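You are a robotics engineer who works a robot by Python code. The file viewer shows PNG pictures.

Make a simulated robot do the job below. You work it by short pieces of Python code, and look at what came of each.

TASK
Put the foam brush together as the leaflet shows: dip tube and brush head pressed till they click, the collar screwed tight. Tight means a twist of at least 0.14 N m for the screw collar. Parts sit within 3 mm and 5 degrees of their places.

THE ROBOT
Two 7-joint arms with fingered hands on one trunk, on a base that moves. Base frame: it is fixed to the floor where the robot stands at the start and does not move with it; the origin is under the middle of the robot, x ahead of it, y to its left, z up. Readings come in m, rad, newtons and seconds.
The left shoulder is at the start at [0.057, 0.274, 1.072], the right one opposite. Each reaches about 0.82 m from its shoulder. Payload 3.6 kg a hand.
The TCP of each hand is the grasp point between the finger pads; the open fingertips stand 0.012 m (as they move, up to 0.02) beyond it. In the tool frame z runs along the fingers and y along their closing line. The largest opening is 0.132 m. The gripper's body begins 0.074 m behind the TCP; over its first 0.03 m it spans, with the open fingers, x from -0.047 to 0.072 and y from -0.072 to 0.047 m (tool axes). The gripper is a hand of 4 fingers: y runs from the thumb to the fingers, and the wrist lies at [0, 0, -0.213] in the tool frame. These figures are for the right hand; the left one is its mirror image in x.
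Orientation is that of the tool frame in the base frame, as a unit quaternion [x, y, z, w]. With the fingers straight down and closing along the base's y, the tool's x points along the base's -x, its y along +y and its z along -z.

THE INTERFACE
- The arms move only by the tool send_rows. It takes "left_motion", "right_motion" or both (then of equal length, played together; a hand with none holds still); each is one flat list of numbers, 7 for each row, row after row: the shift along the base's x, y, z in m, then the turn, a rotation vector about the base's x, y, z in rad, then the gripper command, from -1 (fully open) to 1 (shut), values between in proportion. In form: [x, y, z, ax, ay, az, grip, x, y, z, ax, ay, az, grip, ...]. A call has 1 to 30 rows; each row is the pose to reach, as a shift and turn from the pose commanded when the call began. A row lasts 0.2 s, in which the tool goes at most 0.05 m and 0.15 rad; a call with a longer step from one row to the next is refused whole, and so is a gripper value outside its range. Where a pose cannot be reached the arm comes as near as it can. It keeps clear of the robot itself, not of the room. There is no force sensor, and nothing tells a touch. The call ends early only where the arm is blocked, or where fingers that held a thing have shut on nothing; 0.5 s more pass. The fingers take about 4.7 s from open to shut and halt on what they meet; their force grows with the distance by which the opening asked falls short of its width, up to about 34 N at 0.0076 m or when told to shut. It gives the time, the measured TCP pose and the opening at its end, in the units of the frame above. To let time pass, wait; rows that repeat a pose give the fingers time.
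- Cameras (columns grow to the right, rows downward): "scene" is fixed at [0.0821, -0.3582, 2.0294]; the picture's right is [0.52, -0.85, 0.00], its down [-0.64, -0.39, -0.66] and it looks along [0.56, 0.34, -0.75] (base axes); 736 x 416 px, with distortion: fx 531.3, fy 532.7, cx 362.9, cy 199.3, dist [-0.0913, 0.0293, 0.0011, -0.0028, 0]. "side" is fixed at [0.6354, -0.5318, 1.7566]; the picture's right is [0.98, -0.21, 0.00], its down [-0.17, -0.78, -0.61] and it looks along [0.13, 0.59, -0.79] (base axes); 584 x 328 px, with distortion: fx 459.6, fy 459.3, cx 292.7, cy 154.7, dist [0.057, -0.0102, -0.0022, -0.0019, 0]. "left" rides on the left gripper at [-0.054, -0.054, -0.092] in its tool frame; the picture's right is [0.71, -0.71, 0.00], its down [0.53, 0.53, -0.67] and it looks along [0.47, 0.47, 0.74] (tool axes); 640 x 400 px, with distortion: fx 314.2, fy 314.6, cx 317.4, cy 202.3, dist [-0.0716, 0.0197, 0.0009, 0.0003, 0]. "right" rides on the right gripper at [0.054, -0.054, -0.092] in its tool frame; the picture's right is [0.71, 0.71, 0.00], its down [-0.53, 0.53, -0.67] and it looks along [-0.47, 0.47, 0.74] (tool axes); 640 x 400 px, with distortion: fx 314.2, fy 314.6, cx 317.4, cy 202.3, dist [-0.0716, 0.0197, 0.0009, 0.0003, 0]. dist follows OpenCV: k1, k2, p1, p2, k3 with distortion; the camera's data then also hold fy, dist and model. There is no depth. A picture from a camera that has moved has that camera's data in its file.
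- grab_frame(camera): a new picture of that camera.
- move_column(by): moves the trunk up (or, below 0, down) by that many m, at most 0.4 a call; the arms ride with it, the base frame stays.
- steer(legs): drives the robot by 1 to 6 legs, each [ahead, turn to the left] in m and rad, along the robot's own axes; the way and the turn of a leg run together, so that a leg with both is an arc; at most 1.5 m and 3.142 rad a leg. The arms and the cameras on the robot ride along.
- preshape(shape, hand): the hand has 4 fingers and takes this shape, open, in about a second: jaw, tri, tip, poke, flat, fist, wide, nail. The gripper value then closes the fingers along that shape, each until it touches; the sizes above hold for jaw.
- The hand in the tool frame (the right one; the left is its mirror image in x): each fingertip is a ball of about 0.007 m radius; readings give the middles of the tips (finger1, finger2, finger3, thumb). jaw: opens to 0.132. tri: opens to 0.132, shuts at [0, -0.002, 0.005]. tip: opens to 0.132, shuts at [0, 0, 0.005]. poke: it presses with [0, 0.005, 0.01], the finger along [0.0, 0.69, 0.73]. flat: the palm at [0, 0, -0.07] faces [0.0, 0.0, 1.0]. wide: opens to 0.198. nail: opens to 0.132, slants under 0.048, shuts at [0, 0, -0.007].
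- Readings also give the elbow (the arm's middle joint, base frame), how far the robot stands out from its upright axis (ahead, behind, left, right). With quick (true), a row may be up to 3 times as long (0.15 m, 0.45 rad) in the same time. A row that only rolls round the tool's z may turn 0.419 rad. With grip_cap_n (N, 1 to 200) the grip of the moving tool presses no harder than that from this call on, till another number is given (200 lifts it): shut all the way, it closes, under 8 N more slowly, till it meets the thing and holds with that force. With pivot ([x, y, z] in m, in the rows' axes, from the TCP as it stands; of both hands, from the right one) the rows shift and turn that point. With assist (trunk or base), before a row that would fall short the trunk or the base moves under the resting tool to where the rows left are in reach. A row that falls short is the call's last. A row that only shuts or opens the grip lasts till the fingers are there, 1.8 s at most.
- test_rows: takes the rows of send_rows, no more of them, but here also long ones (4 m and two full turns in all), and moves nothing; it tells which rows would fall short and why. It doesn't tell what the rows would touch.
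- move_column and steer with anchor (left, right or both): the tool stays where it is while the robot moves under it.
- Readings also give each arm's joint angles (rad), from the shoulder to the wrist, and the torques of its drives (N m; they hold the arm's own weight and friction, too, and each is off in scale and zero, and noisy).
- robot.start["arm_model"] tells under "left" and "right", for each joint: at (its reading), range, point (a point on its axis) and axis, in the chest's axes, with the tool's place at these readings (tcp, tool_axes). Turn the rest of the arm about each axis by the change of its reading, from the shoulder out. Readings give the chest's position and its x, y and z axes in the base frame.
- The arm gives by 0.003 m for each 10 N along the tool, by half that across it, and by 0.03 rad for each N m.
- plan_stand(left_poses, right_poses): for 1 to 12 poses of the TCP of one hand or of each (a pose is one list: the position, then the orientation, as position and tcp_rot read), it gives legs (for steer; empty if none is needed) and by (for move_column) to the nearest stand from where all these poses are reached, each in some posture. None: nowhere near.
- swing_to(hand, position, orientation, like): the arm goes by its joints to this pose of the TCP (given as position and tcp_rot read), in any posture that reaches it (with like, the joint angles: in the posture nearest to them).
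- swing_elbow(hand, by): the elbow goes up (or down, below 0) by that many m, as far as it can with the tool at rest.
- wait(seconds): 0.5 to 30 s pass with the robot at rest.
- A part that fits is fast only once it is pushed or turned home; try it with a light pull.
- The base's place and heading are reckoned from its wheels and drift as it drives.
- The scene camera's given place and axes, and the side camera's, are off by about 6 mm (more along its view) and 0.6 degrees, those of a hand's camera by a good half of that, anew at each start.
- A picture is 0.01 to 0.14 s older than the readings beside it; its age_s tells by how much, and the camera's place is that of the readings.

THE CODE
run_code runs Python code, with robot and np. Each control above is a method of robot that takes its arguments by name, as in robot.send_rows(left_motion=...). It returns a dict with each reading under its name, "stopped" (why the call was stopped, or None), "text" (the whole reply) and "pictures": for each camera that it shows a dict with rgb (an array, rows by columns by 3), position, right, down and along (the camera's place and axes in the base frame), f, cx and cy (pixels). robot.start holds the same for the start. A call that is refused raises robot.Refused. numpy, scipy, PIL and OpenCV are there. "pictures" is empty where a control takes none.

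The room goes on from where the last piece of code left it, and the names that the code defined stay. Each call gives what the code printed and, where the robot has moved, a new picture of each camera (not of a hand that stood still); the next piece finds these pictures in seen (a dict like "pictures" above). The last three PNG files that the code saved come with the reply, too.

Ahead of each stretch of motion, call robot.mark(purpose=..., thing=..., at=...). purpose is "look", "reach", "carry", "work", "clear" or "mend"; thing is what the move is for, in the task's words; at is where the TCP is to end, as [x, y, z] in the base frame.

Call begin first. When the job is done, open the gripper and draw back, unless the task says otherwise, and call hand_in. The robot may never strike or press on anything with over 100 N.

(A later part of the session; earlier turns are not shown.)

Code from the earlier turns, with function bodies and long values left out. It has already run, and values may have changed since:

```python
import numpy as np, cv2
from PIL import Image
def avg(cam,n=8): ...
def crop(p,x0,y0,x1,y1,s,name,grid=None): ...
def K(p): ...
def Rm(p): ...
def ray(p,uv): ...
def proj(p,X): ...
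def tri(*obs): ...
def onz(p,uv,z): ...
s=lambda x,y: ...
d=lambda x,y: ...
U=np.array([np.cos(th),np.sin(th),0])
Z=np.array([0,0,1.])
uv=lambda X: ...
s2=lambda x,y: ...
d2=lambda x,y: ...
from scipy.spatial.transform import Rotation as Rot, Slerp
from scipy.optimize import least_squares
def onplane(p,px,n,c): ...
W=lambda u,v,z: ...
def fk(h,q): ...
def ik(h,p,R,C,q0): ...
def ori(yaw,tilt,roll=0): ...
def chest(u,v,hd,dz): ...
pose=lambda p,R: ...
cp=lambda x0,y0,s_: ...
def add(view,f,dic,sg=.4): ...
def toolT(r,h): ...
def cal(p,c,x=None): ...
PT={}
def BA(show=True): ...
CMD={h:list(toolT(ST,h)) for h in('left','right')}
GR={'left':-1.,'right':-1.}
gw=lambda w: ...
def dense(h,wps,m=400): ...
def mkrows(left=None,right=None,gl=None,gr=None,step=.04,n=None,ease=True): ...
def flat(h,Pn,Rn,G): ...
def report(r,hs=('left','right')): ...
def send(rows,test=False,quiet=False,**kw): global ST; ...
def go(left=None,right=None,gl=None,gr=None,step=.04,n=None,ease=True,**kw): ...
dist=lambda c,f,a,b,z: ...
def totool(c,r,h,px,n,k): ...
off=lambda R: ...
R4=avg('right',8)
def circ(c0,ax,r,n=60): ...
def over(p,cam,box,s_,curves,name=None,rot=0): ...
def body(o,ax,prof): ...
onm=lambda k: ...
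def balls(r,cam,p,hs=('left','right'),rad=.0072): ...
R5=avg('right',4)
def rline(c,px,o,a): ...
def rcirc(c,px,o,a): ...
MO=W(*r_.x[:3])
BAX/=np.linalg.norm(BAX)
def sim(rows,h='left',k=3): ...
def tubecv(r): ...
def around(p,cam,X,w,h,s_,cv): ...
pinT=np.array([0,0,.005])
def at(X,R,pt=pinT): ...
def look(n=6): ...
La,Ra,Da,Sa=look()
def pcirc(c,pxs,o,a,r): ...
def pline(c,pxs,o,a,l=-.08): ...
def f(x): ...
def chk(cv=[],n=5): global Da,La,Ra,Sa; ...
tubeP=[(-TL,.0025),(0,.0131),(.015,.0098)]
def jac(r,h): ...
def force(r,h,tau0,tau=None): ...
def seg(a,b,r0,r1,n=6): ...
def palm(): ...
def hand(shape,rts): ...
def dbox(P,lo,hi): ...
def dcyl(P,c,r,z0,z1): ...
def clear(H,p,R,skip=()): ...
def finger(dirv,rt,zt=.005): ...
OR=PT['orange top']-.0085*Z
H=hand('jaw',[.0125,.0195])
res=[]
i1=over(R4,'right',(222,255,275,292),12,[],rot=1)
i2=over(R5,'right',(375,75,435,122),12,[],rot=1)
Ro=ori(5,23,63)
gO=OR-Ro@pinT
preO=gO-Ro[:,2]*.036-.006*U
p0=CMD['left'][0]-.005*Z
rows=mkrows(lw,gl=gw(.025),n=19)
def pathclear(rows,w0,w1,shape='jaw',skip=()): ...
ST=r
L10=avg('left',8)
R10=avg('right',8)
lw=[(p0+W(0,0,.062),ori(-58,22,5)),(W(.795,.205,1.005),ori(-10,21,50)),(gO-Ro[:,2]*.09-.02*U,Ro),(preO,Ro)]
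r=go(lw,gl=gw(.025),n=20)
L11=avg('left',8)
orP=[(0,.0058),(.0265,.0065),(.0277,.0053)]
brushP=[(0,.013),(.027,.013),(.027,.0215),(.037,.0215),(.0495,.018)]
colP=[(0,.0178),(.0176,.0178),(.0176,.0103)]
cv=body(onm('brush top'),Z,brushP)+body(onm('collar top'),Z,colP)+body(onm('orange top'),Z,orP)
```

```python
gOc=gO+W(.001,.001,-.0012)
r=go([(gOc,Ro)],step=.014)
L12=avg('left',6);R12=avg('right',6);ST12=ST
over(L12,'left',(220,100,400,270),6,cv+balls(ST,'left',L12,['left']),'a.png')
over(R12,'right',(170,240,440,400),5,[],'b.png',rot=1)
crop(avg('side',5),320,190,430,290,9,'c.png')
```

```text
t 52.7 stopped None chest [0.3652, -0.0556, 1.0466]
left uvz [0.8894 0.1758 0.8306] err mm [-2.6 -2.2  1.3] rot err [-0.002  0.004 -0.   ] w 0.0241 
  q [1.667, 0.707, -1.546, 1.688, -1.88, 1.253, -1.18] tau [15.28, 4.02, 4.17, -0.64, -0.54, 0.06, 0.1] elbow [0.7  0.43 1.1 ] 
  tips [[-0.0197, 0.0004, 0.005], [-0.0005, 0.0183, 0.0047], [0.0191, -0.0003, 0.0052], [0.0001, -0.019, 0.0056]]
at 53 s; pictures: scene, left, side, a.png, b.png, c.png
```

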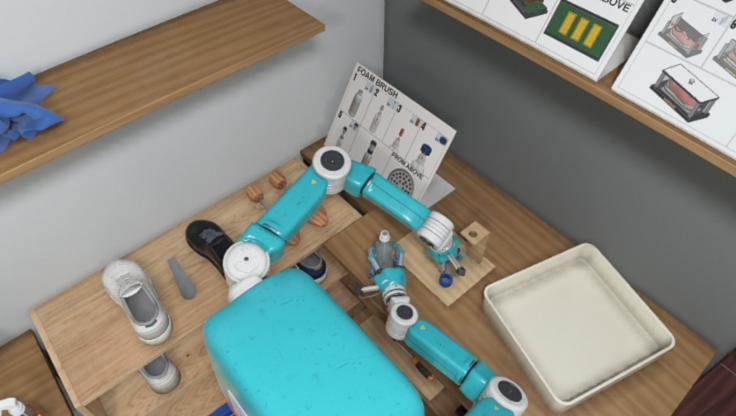

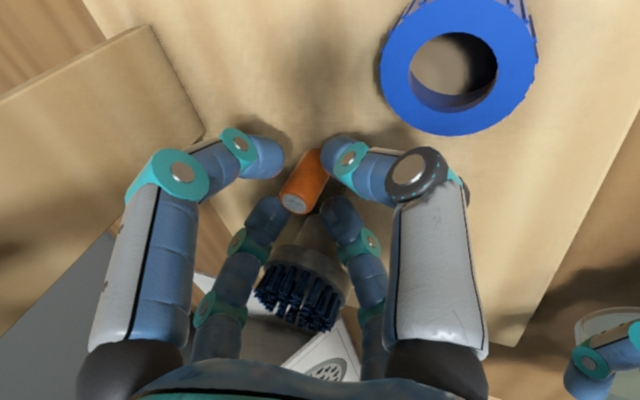

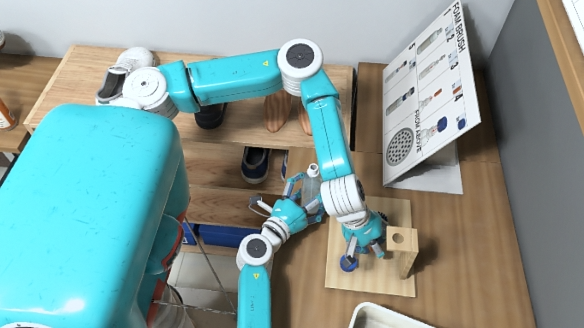

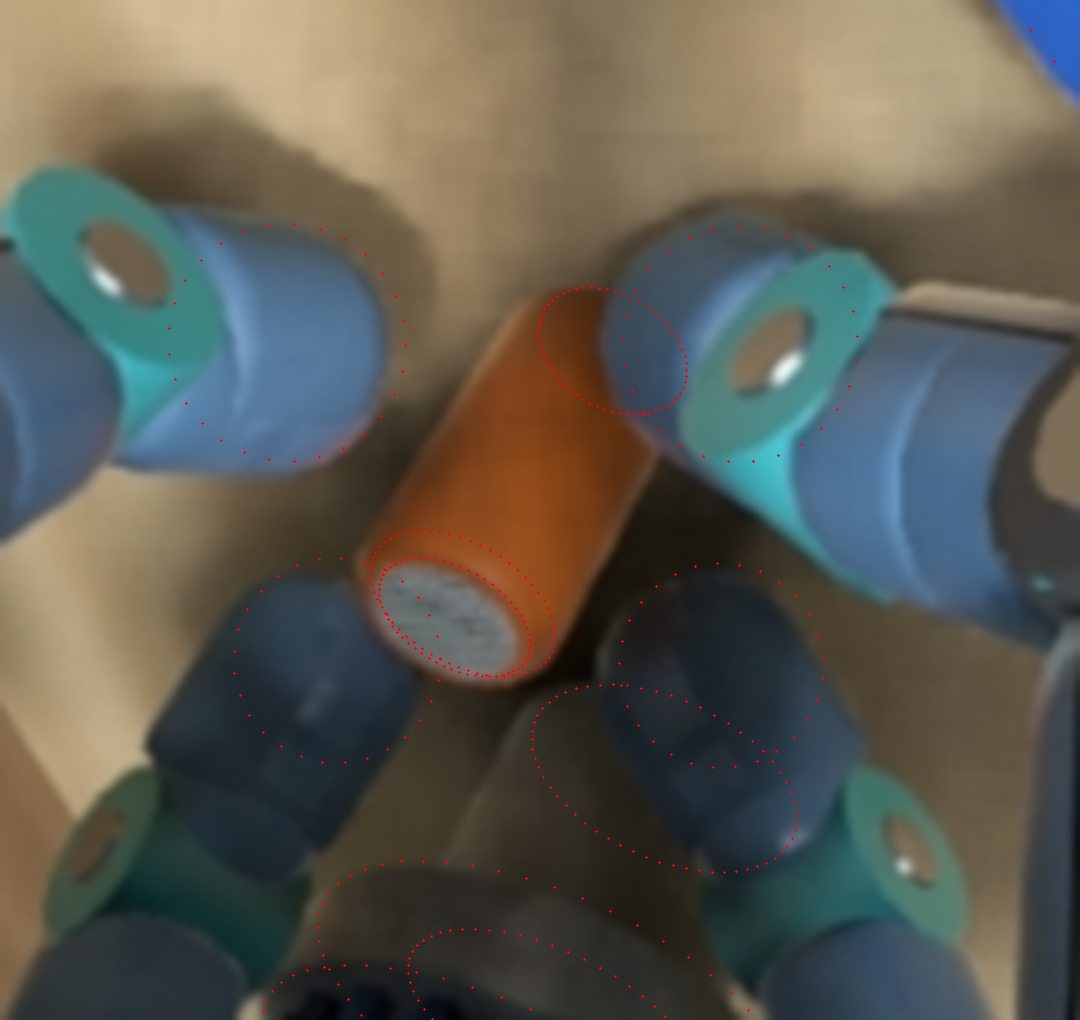

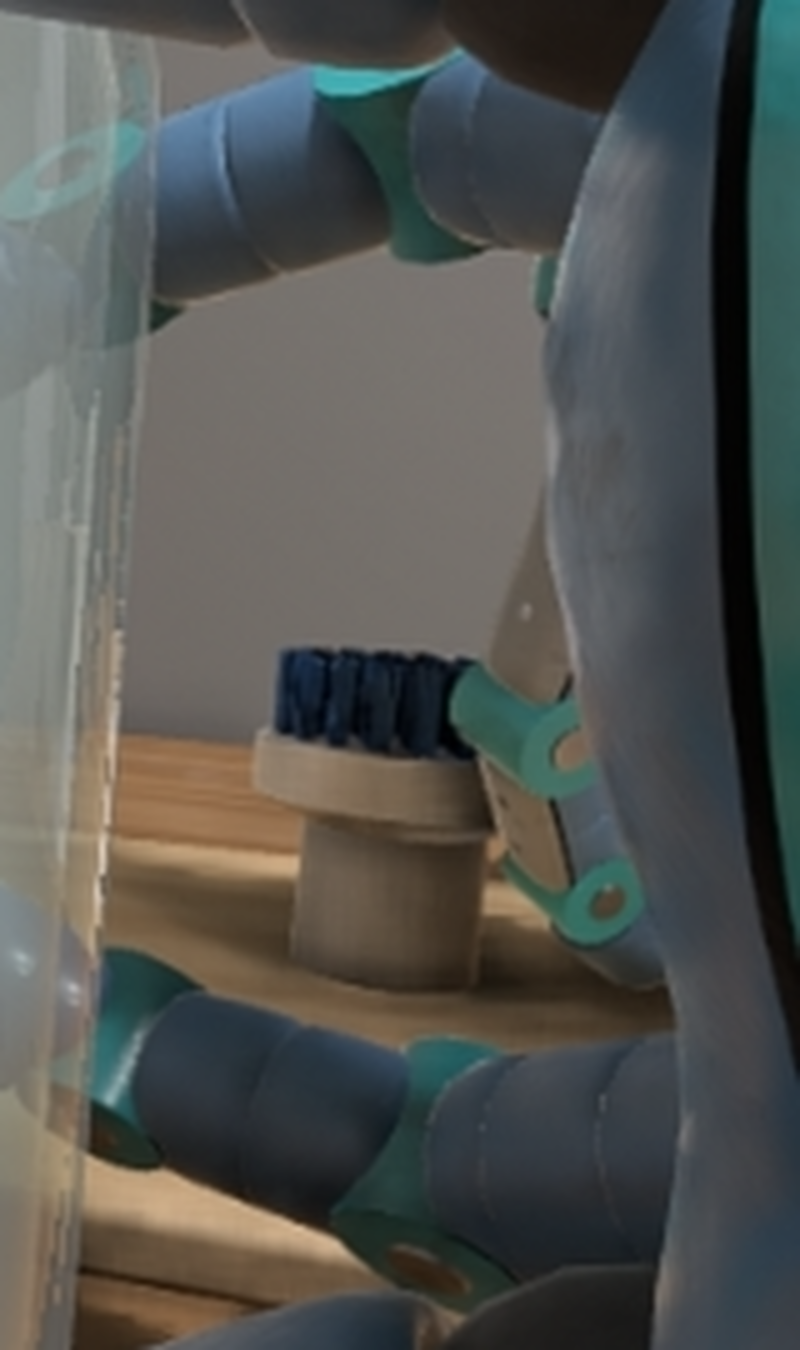

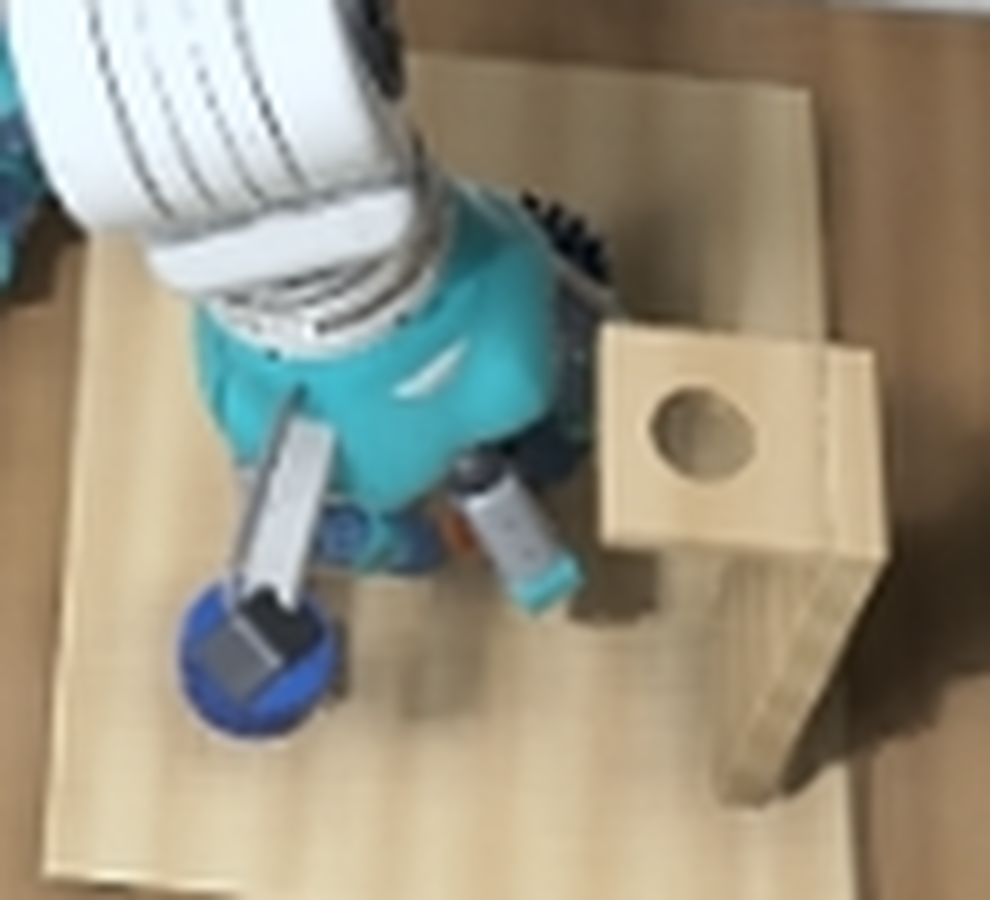

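```python
r=go([(gOc,Ro)],gl=1.,n=1,grip_cap_n=5)
L13=avg('left',8);ST13=ST
over(L13,'left',(240,110,380,250),7,body(onm('orange top'),Z,orP),'a.png');
```

```text
t 54.2 stopped None chest [0.3652, -0.0556, 1.0466]
left uvz [0.8895 0.176  0.8308] err mm [-2.5 -1.9  1.5] rot err [-0.002  0.004 -0.   ] w 0.0076 
  q [1.667, 0.707, -1.545, 1.688, -1.88, 1.255, -1.178] tau [14.97, 3.31, 4.24, -1.22, -0.53, 0.02, 0.1] elbow [0.7  0.43 1.1 ] 
  tips [[-0.0122, -0.0001, 0.0051], [0.0003, 0.0133, 0.0057], [0.0107, 0.0001, 0.0052], [-0.0005, -0.01, 0.0068]]
at 54 s; pictures: scene, left, side, a.png
```

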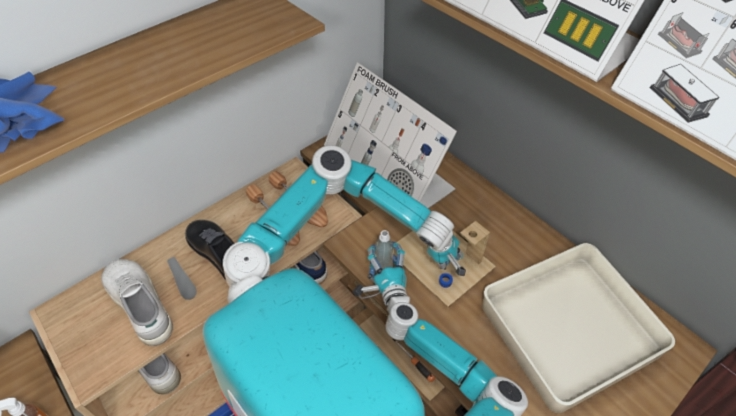

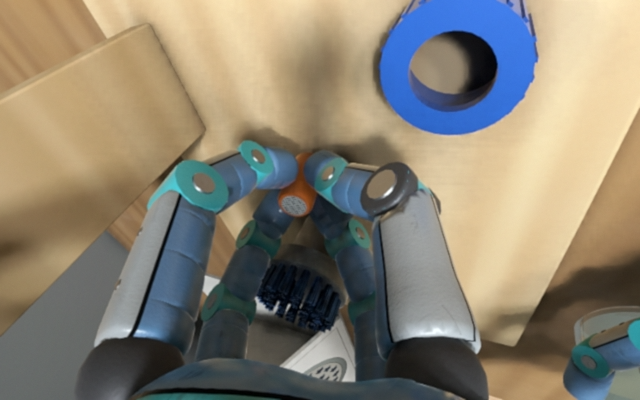

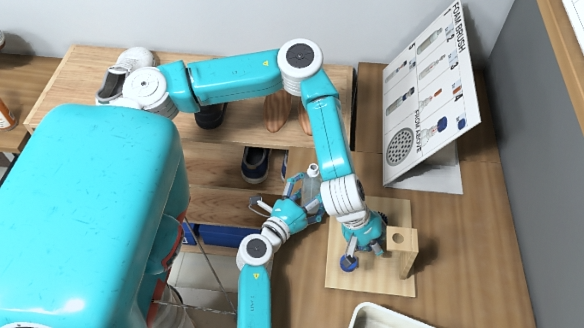

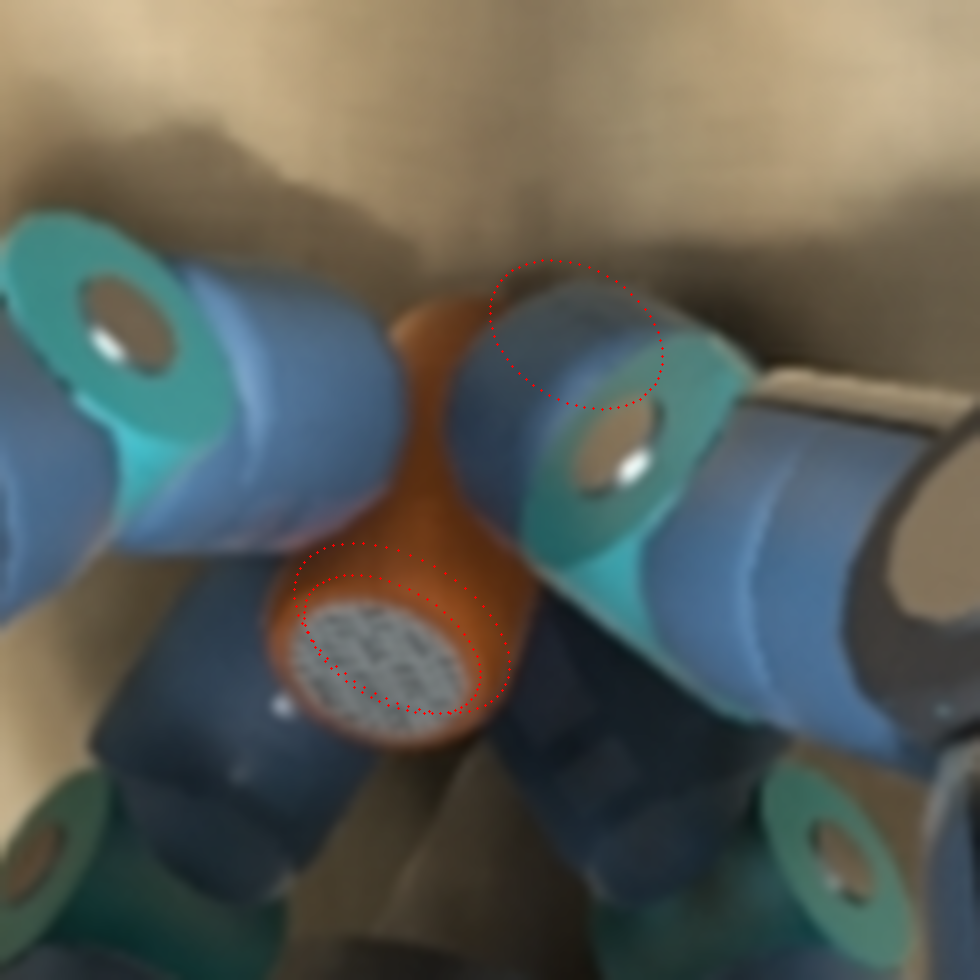

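```python
def toolcam(h='left'):
    s_=-1 if h=='left' else 1
    al=np.array([-s_*.472,.472,.7446]);al/=np.linalg.norm(al);rt=np.array([1,s_,0])/2**.5
    p=dict(L13);p.update(position=np.array([s_*.054,-.054,-.092]),right=rt,along=al,down=np.cross(al,rt));return p
TC0=toolcam();TC=cal(TC0,'left')
p12,R12_=toolT(ST12,'left')
f12=cp(220,100,6);f13=cp(240,110,7)
m12=[f12(*a) for a in[(378,595),(395,568),(440,566),(490,597),(518,648),(500,674),(450,672),(400,637)]]
m13=[f13(*a) for a in[(288,645),(312,605),(360,598),(425,625),(468,685),(452,725),(400,735),(330,710)]]
b13=[f13(*a) for a in[(392,335),(420,305),(465,294),(505,305)]]
s13=[f13(*a) for a in[(275,570),(535,605),(517,665)]]
b12=[f12(*a) for a in[(545,298),(575,286),(605,287)]];s12=[f12(*a) for a in[(380,515),(505,335),(655,470),(580,615)]]
def fitor(m,b,sd,ctr,fix=None):
    def f(x):
        o=x[:3];a=np.array([x[3],x[4],-1]);a/=np.linalg.norm(a);rm,rb,rs=x[5:8] if fix is None else fix
        e=(ctr-o)-a*((ctr-o)@a)
        return np.r_[pcirc(TC,m,o,a,rm),pcirc(TC,b,o-a*.0272,a,rb),[(rline(TC,p,o,a)-rs)*2600 for p in sd],e/.001]
    r=least_squares(f,[0,0,-.003,0,.2,.0045,.006,.0065],x_scale=.01);x=r.x;a=np.array([x[3],x[4],-1]);a/=np.linalg.norm(a);print(x,r.fun.round(1));return x[:3],a,x[5:8]
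print('true before',R12_.T@(PT['orange top']-p12),R12_.T@Z)
o0,a0,rad=fitor(m12,b12,s12,R12_.T@(OR-p12));print(a0)
oT,aT,_=fitor(m13,b13,s13,np.array([-.0007,.0012,.0055]),rad);print(aT,np.degrees(np.arccos(-aT[2])))
```

```text
true before [-0.0013  0.0047 -0.0021] [-0.177   0.344  -0.9221]
[-0.0003  0.0046 -0.0029 -0.1979  0.3911  0.005   0.0064  0.0071] [-0.3 -0.1  0.3 -0.2 -0.1  0.3  0.3 -0.2 -0.2 -0.   0.2  0.3 -0.3 -0.4
  0.3 -1.1  0.5  0.4]
[-0.1813  0.3582 -0.9159]
[-0.0011  0.003  -0.0055  0.2301  0.2805  0.0045  0.006   0.0065] [ 1.   3.3  2.9 -0.1 -0.4  3.7  4.1  2.2  2.1 -2.7 -3.6  0.3 -1.8  1.6
 -0.5  2.7  1.   0.9]
[ 0.2163  0.2637 -0.94  ] 19.94187785482784
at 54 s; pictures: none, as the robot has not moved
```

```python
def fitor(m,b,sd,ctr,fix,x0):
    rm,rb,rs=fix
    def f(x):
        o=x[:3];a=np.array([x[3],x[4],-1]);a/=np.linalg.norm(a)
        e=(ctr-o)-a*((ctr-o)@a)
        return np.r_[pcirc(TC,m,o,a,rm),pcirc(TC,b,o-a*.0272,a,rb),[(rline(TC,p,o,a)-rs)*2600 for p in sd],e/.001]
    r=least_squares(f,x0,x_scale=[.001]*3+[.05]*2);x=r.x;a=np.array([x[3],x[4],-1]);a/=np.linalg.norm(a);print(x,r.fun.round(1));return x[:3],a
oT,aT=fitor(m13,b13,s13,np.array([-.0007,.0012,.0055]),tuple(rad),[-.001,.003,-.004,-.08,.2]);print(aT,np.degrees(np.arccos(-aT[2])),uv(Ro@aT))
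```

```text
[-0.0015  0.0033 -0.0061 -0.1358  0.1318] [-0.3  0.4 -0.2 -1.  -0.1  0.5 -0.5 -1.1 -0.1  0.2 -0.  -0.8 -0.3 -0.2
 -0.2 -0.7 -0.5  0. ]
[-0.1334  0.1295 -0.9826] 10.716785859213818 [-0.2158 -0.0792  0.9732]
at 54 s; pictures: none, as the robot has not moved
```

```python
def align(R,aT,target):
    a=R@aT;v=np.cross(a,target);return Rot.from_rotvec(v/np.linalg.norm(v)*np.arctan2(np.linalg.norm(v),a@target)).as_matrix()@R
rz=lambda d_:Rot.from_euler('z',d_,degrees=True).as_matrix()
SP=MO+.0172*BAX
Ro2=align(rz(36)@Ro,aT,BAX);bT=oT-aT*.0277
BIAS=W(-.0018,-.0013,.0018)
pO=SP+.008*Z-Ro2@bT-BIAS
lw=[(preO,Ro),(W(.825,.19,.94),Slerp([0,1],Rot.from_matrix([Ro,Ro2]))(.25).as_matrix()),(pO+W(.012,-.016,.02),Slerp([0,1],Rot.from_matrix([Ro,Ro2]))(.9).as_matrix()),(pO,Ro2)]
rows=mkrows(lw,step=.035)
mn=[min(clear(hand('jaw',[.012]),p,R).values()) for p,R in zip(rows['left'][0],rows['left'][1].as_matrix())];print(mn)
assert min(mn)>.006
robot.mark(purpose="carry",thing="orange mesh insert",at=list(map(float,pO-.02*Z)))
r=send(rows)
def orcv(r):
    p,R=toolT(r,'left');return body(p+R@oT,R@aT,[(0,.005),(-.0272,.0064)])
def chk2(cv):
    global La,Ra
    La=avg('left',8);Ra=avg('right',8)
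    over(La,'left',(240,100,380,240),7,cv,'a.png');over(Ra,'right',(540,155,640,265),9,cv,'b.png')
chk2(orcv(ST)+[circ(SP,BAX,.0098),circ(MO+.002*Z,BAX,.0131)])
```

```text
[0.0075, 0.0212, 0.0287, 0.038, 0.0447, 0.043, 0.0407, 0.0338, 0.0333, 0.0223, 0.0135]
t 57.0 stopped None chest [0.3652, -0.0555, 1.0466]
left uvz [0.7449 0.2767 0.987 ] err mm [-1.9 -2.1  2.4] rot err [ 0.004  0.003 -0.002] w 0.0077 
  q [1.901, 1.185, -1.344, 2.136, -1.319, 1.574, -0.604] tau [10.96, 1.18, 3.56, -2.21, -0.35, 0.13, 0.04] elbow [0.62 0.53 1.19] 
  tips [[-0.0122, -0.0001, 0.0051], [0.0003, 0.0133, 0.0047], [0.0107, 0.0001, 0.0052], [-0.0005, -0.01, 0.0068]]
at 57 s; pictures: scene, left, side, a.png, b.png
```

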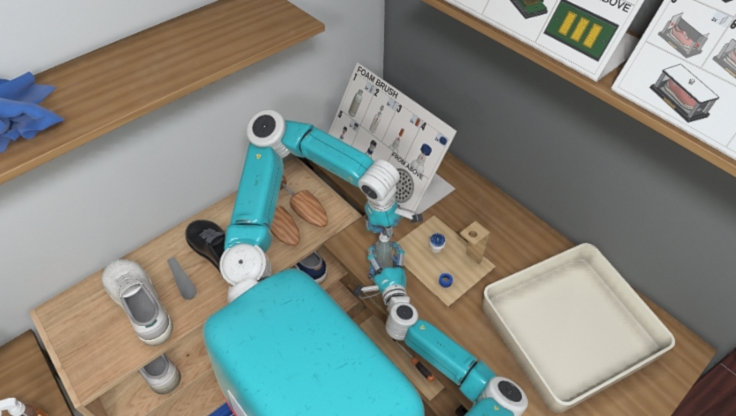

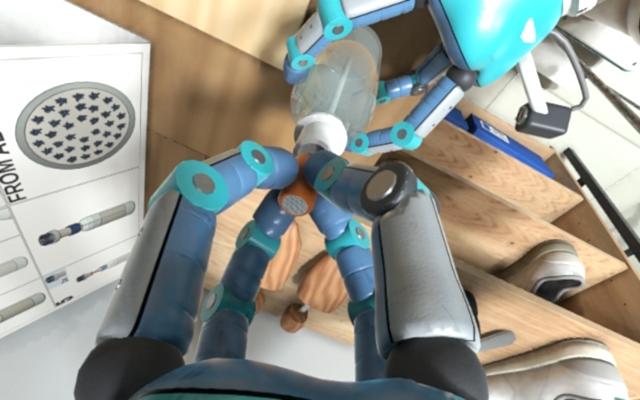

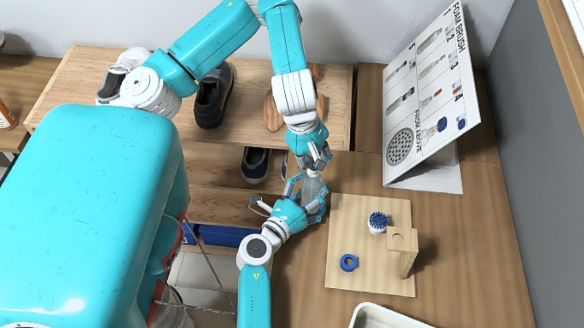

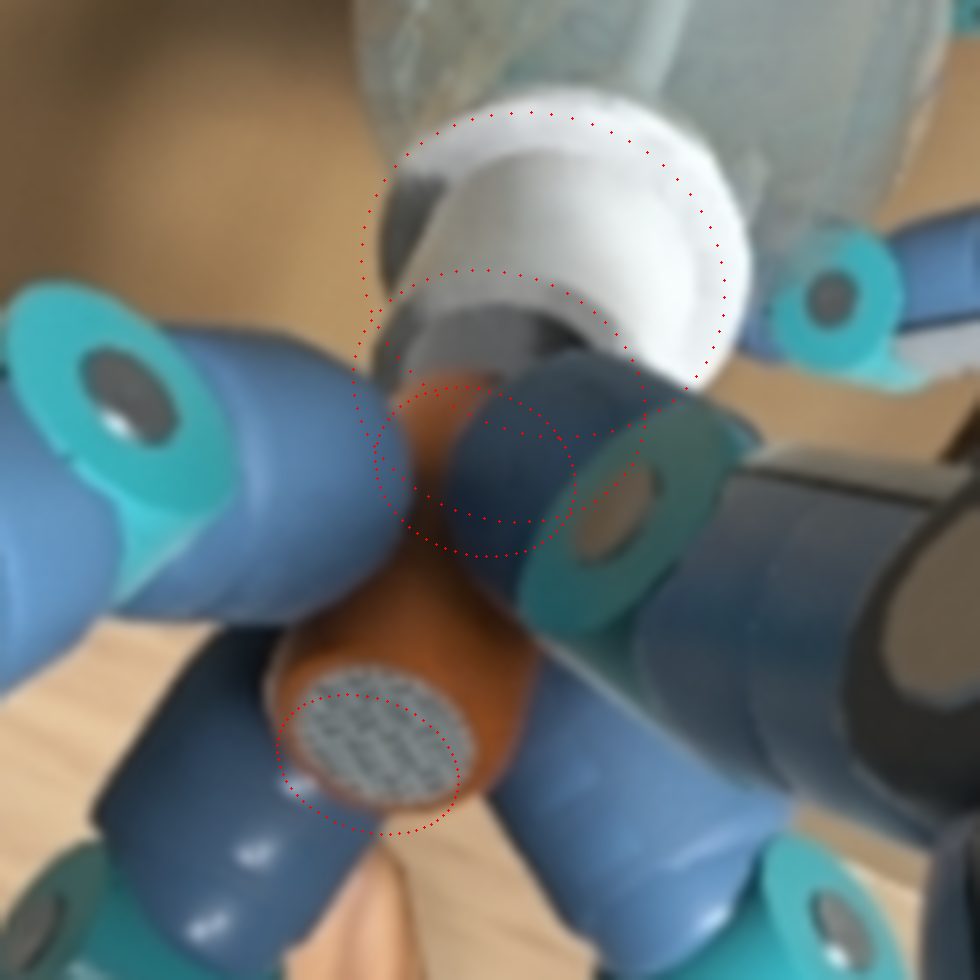

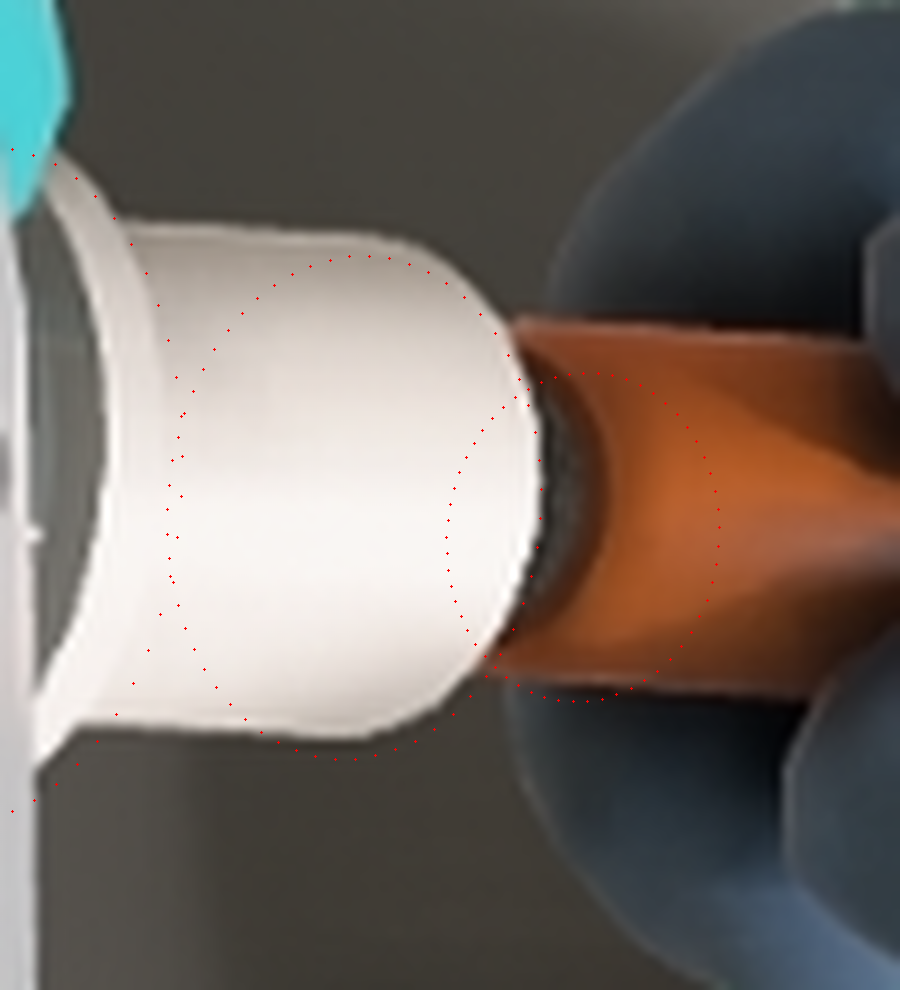

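```python
pO2=pO+W(-.0003,0,-.013)
r=go([(pO2,Ro2)],step=.004)
print(force(ST,'left',np.array([10.96,1.5,3.6,-2.,-.35,.1,.05])))
chk2([])
```

```text
t 58.7 stopped None chest [0.364, -0.0562, 1.0467]
left uvz [0.7437 0.2769 0.9776] err mm [-2.8 -1.8  6. ] rot err [-0.    -0.007 -0.001] w 0.009 
  q [1.878, 1.19, -1.347, 2.157, -1.351, 1.553, -0.592] tau [6.98, 1.79, 1.74, -1.52, -0.38, 0.31, 0.03] elbow [0.61 0.53 1.19] 
  tips [[-0.0118, 0.0007, 0.005], [-0.0005, 0.0117, 0.0049], [0.0107, 0.0001, 0.0052], [0.0001, -0.011, 0.005]]
[ 1.3  1.6 -7.2]
at 59 s; pictures: scene, left, side, a.png, b.png
```

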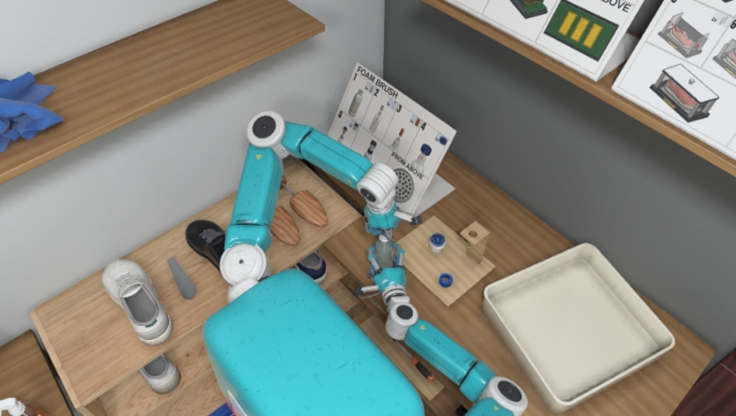

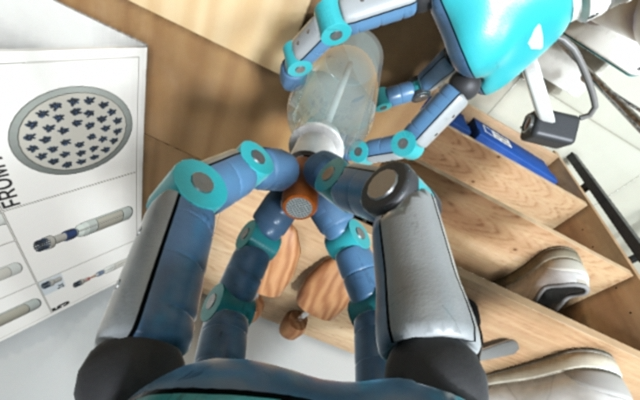

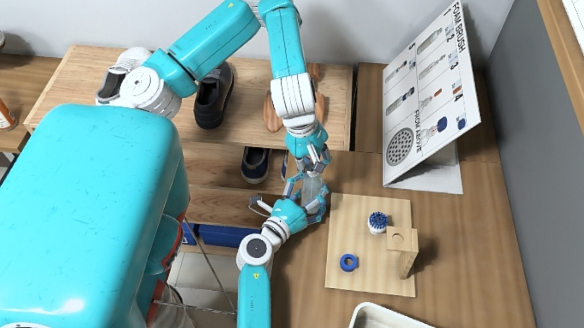

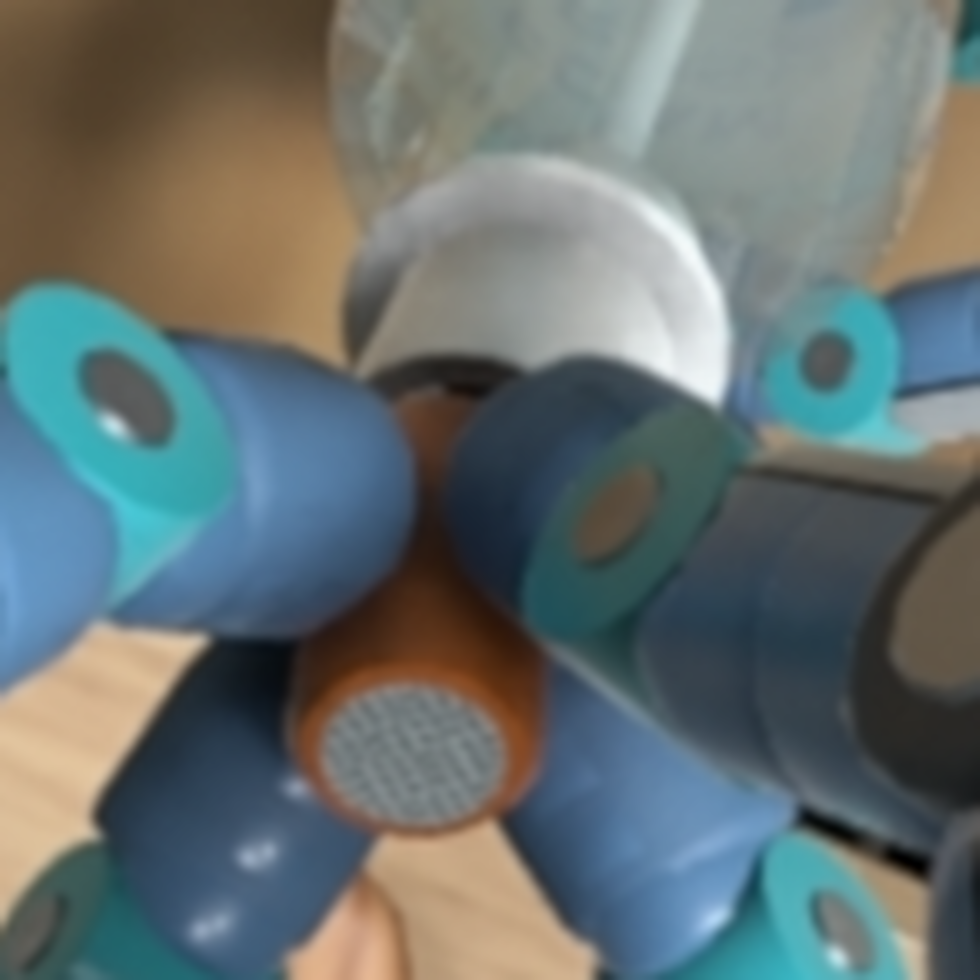

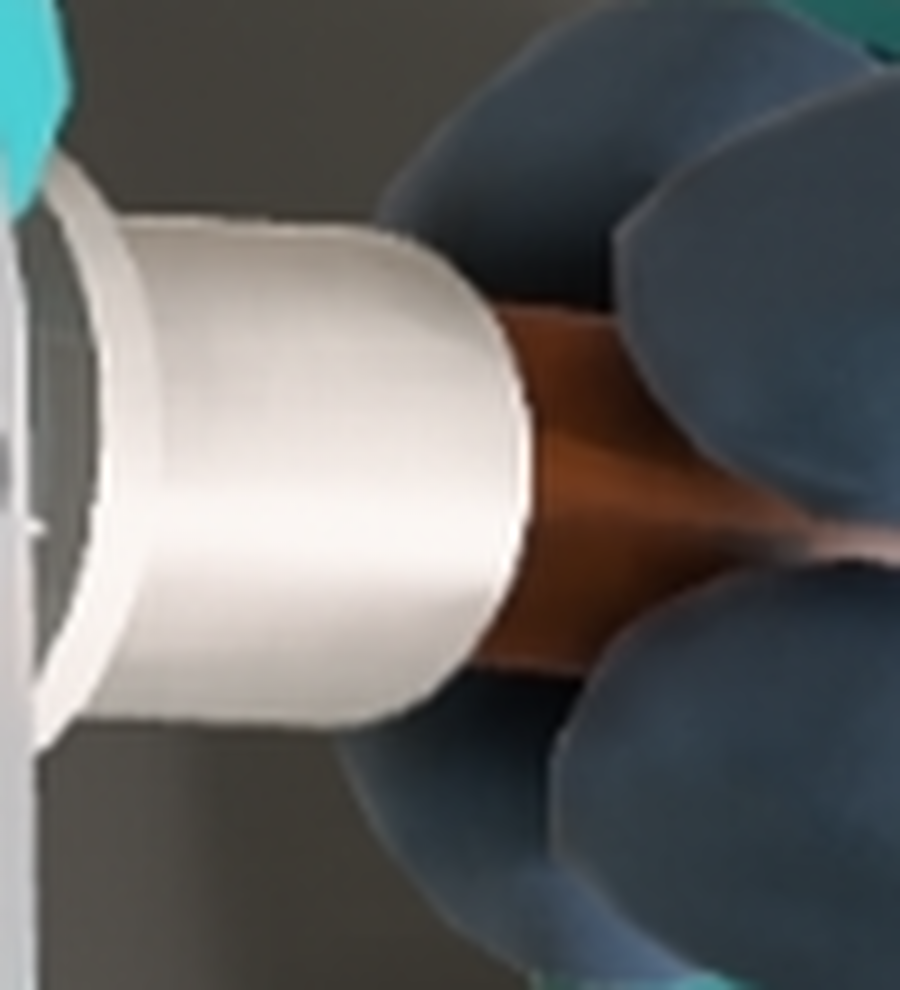

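```python
L14=La;R14=Ra;ST14=ST
def enh(p,box,s_,name=None,g=.55,curves=[],cam=None):
    x0,y0,x1,y1=box;im=cv2.resize(p['flt'][y0:y1,x0:x1],None,fx=s_,fy=s_,interpolation=cv2.INTER_LANCZOS4)
    im=(255*(np.clip(im,0,255)/255)**g).astype(np.uint8).copy()
    for cv_ in curves:
        for a in (proj(cam,cv_)-[x0,y0]+.5)*s_-.5: cv2.circle(im,(int(round(a[0])),int(round(a[1]))),1,(255,0,0),-1)
    if name:Image.fromarray(im).save(name)
    return im
f14=cp(240,100,7)
m14=[f14(*a) for a in[(320,750),(345,705),(410,683),(475,702),(507,755),(480,805),(415,826),(350,805)]]
s14=[f14(*a) for a in[(297,655),(288,715),(546,670),(546,730)]]
fl14=[f14(*a) for a in[(343,320),(360,255),(410,190),(480,156),(560,153),(640,188),(705,260),(731,345)]]
sp14=[f14(*a) for a in[(365,385),(410,360),(470,353),(522,372)]]
p,R=toolT(ST,'left');zT=R.T@BAX;print('bottle axis in tool',zT,'SP in tool',R.T@(SP-p))
def f(x): return np.r_[pcirc(TC,fl14,x-zT*.016,zT,.0132),pcirc(TC,sp14,x,zT,.0098),(x[2]-(R.T@(SP-p))[2])/.001]
r_=least_squares(f,R.T@(SP-p),x_scale=.001);spT=r_.x;print(spT,r_.fun.round(1))
def f(x):
    o=x[:3];a=np.array([x[3],x[4],-1]);a/=np.linalg.norm(a);ctr=np.array([-.0005,.0005,.005]);e=(ctr-o)-a*((ctr-o)@a)
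    return np.r_[pcirc(TC,m14,o,a,.005),[(rline(TC,p_,o,a)-.007)*2600 for p_ in s14],e/.0007]
r_=least_squares(f,[0,0,-.007,0,0],x_scale=[.001]*3+[.05]*2);x=r_.x;o=x[:3];a=np.array([x[3],x[4],-1]);a/=np.linalg.norm(a);print(o,a,r_.fun.round(1))
b=o-a*.03;print('bottom - spigot (uvz)',uv(R@(b-spT)),'axis',uv(R@a))
enh(L14,(260,110,360,230),9,'a.png');enh(L14,(260,110,360,230),9,'b.png',curves=body(o,a,[(0,.005),(-.029,.007)])+[circ(spT,zT,.0098),circ(spT,zT,.0073)],cam=TC);
```

```text
bottle axis in tool [-0.1397  0.1316 -0.9814] SP in tool [0.0012 0.0007 0.0206]
[0.0029 0.0002 0.0191] [ 0.7  0.1  0.8  1.7  2.2  1.6  0.5 -0.1 -0.6 -1.3 -1.7 -3.  -1.5]
[-0.0006  0.0012 -0.0083] [-0.0044  0.0223 -0.9997] [-0.3 -0.2  0.2  0.2 -0.4 -0.3  0.3  0.2 -0.5 -0.5 -0.7 -0.4  0.1 -0.6
 -0. ]
bottom - spigot (uvz) [ 0.0037 -0.0008 -0.002 ] axis [-0.1747 -0.0529  0.9832]
at 59 s; pictures: a.png, b.png
```

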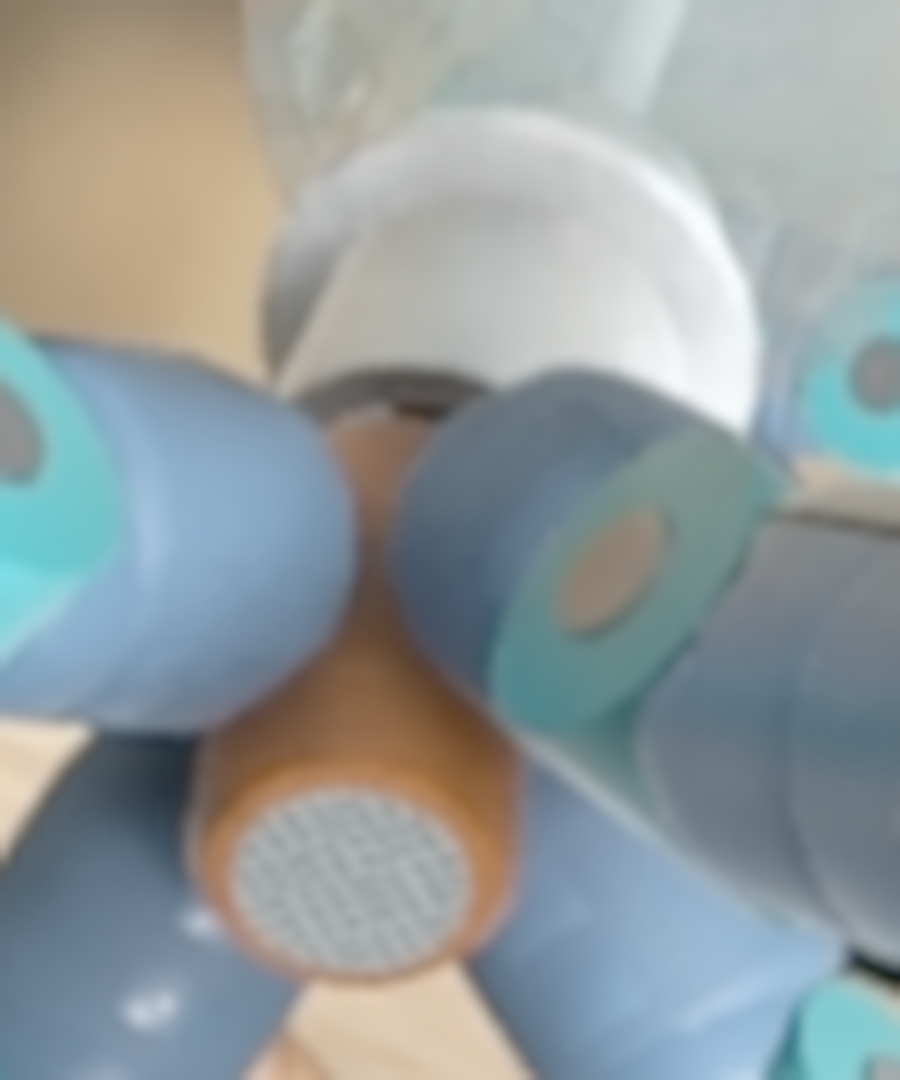

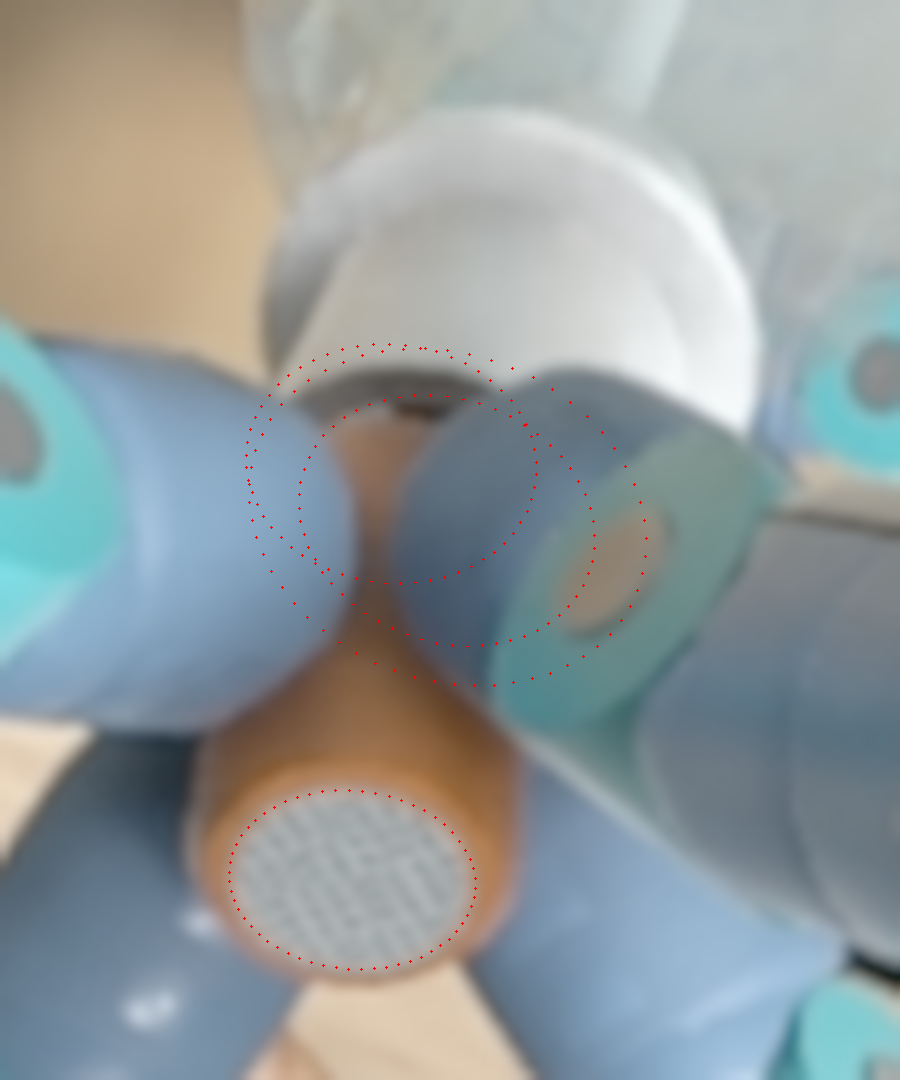

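```python
robot.mark(purpose="mend",thing="orange mesh insert",at=list(map(float,SP+.013*Z)))
oT=o.copy();aT=a.copy();bT=oT-aT*.0275
bw=CMD['left'][0]+Ro2@bT
Ro3=align(Ro2,aT,BAX)
lw=[(bw+.0055*Z-Ro2@bT,Ro2),(bw+W(-.0032,.0002,.008)-Ro3@bT,Ro3)]
r=go(lw,step=.02)
La=avg('left',8);Ra=avg('right',8)
enh(La,(260,110,360,230),9,'a.png',g=.7);enh(Ra,(540,155,640,265),9,'b.png',g=.8);
```

```text
t 60.2 stopped None chest [0.3653, -0.0555, 1.0456]
left uvz [0.744  0.2796 0.9824] err mm [-2.4 -0.3  2.3] rot err [-0.    -0.001  0.   ] w 0.0091 
  q [1.847, 1.185, -1.326, 2.026, -1.197, 1.595, -0.716] tau [11.85, 2.27, 3.75, -1.58, -0.31, 0.09, 0.09] elbow [0.62 0.54 1.18] 
  tips [[-0.012, -0.0003, 0.005], [0.0005, 0.0128, 0.0058], [0.0107, 0.0001, 0.0052], [0.0001, -0.011, 0.005]]
at 60 s; pictures: scene, left, side, a.png, b.png
```

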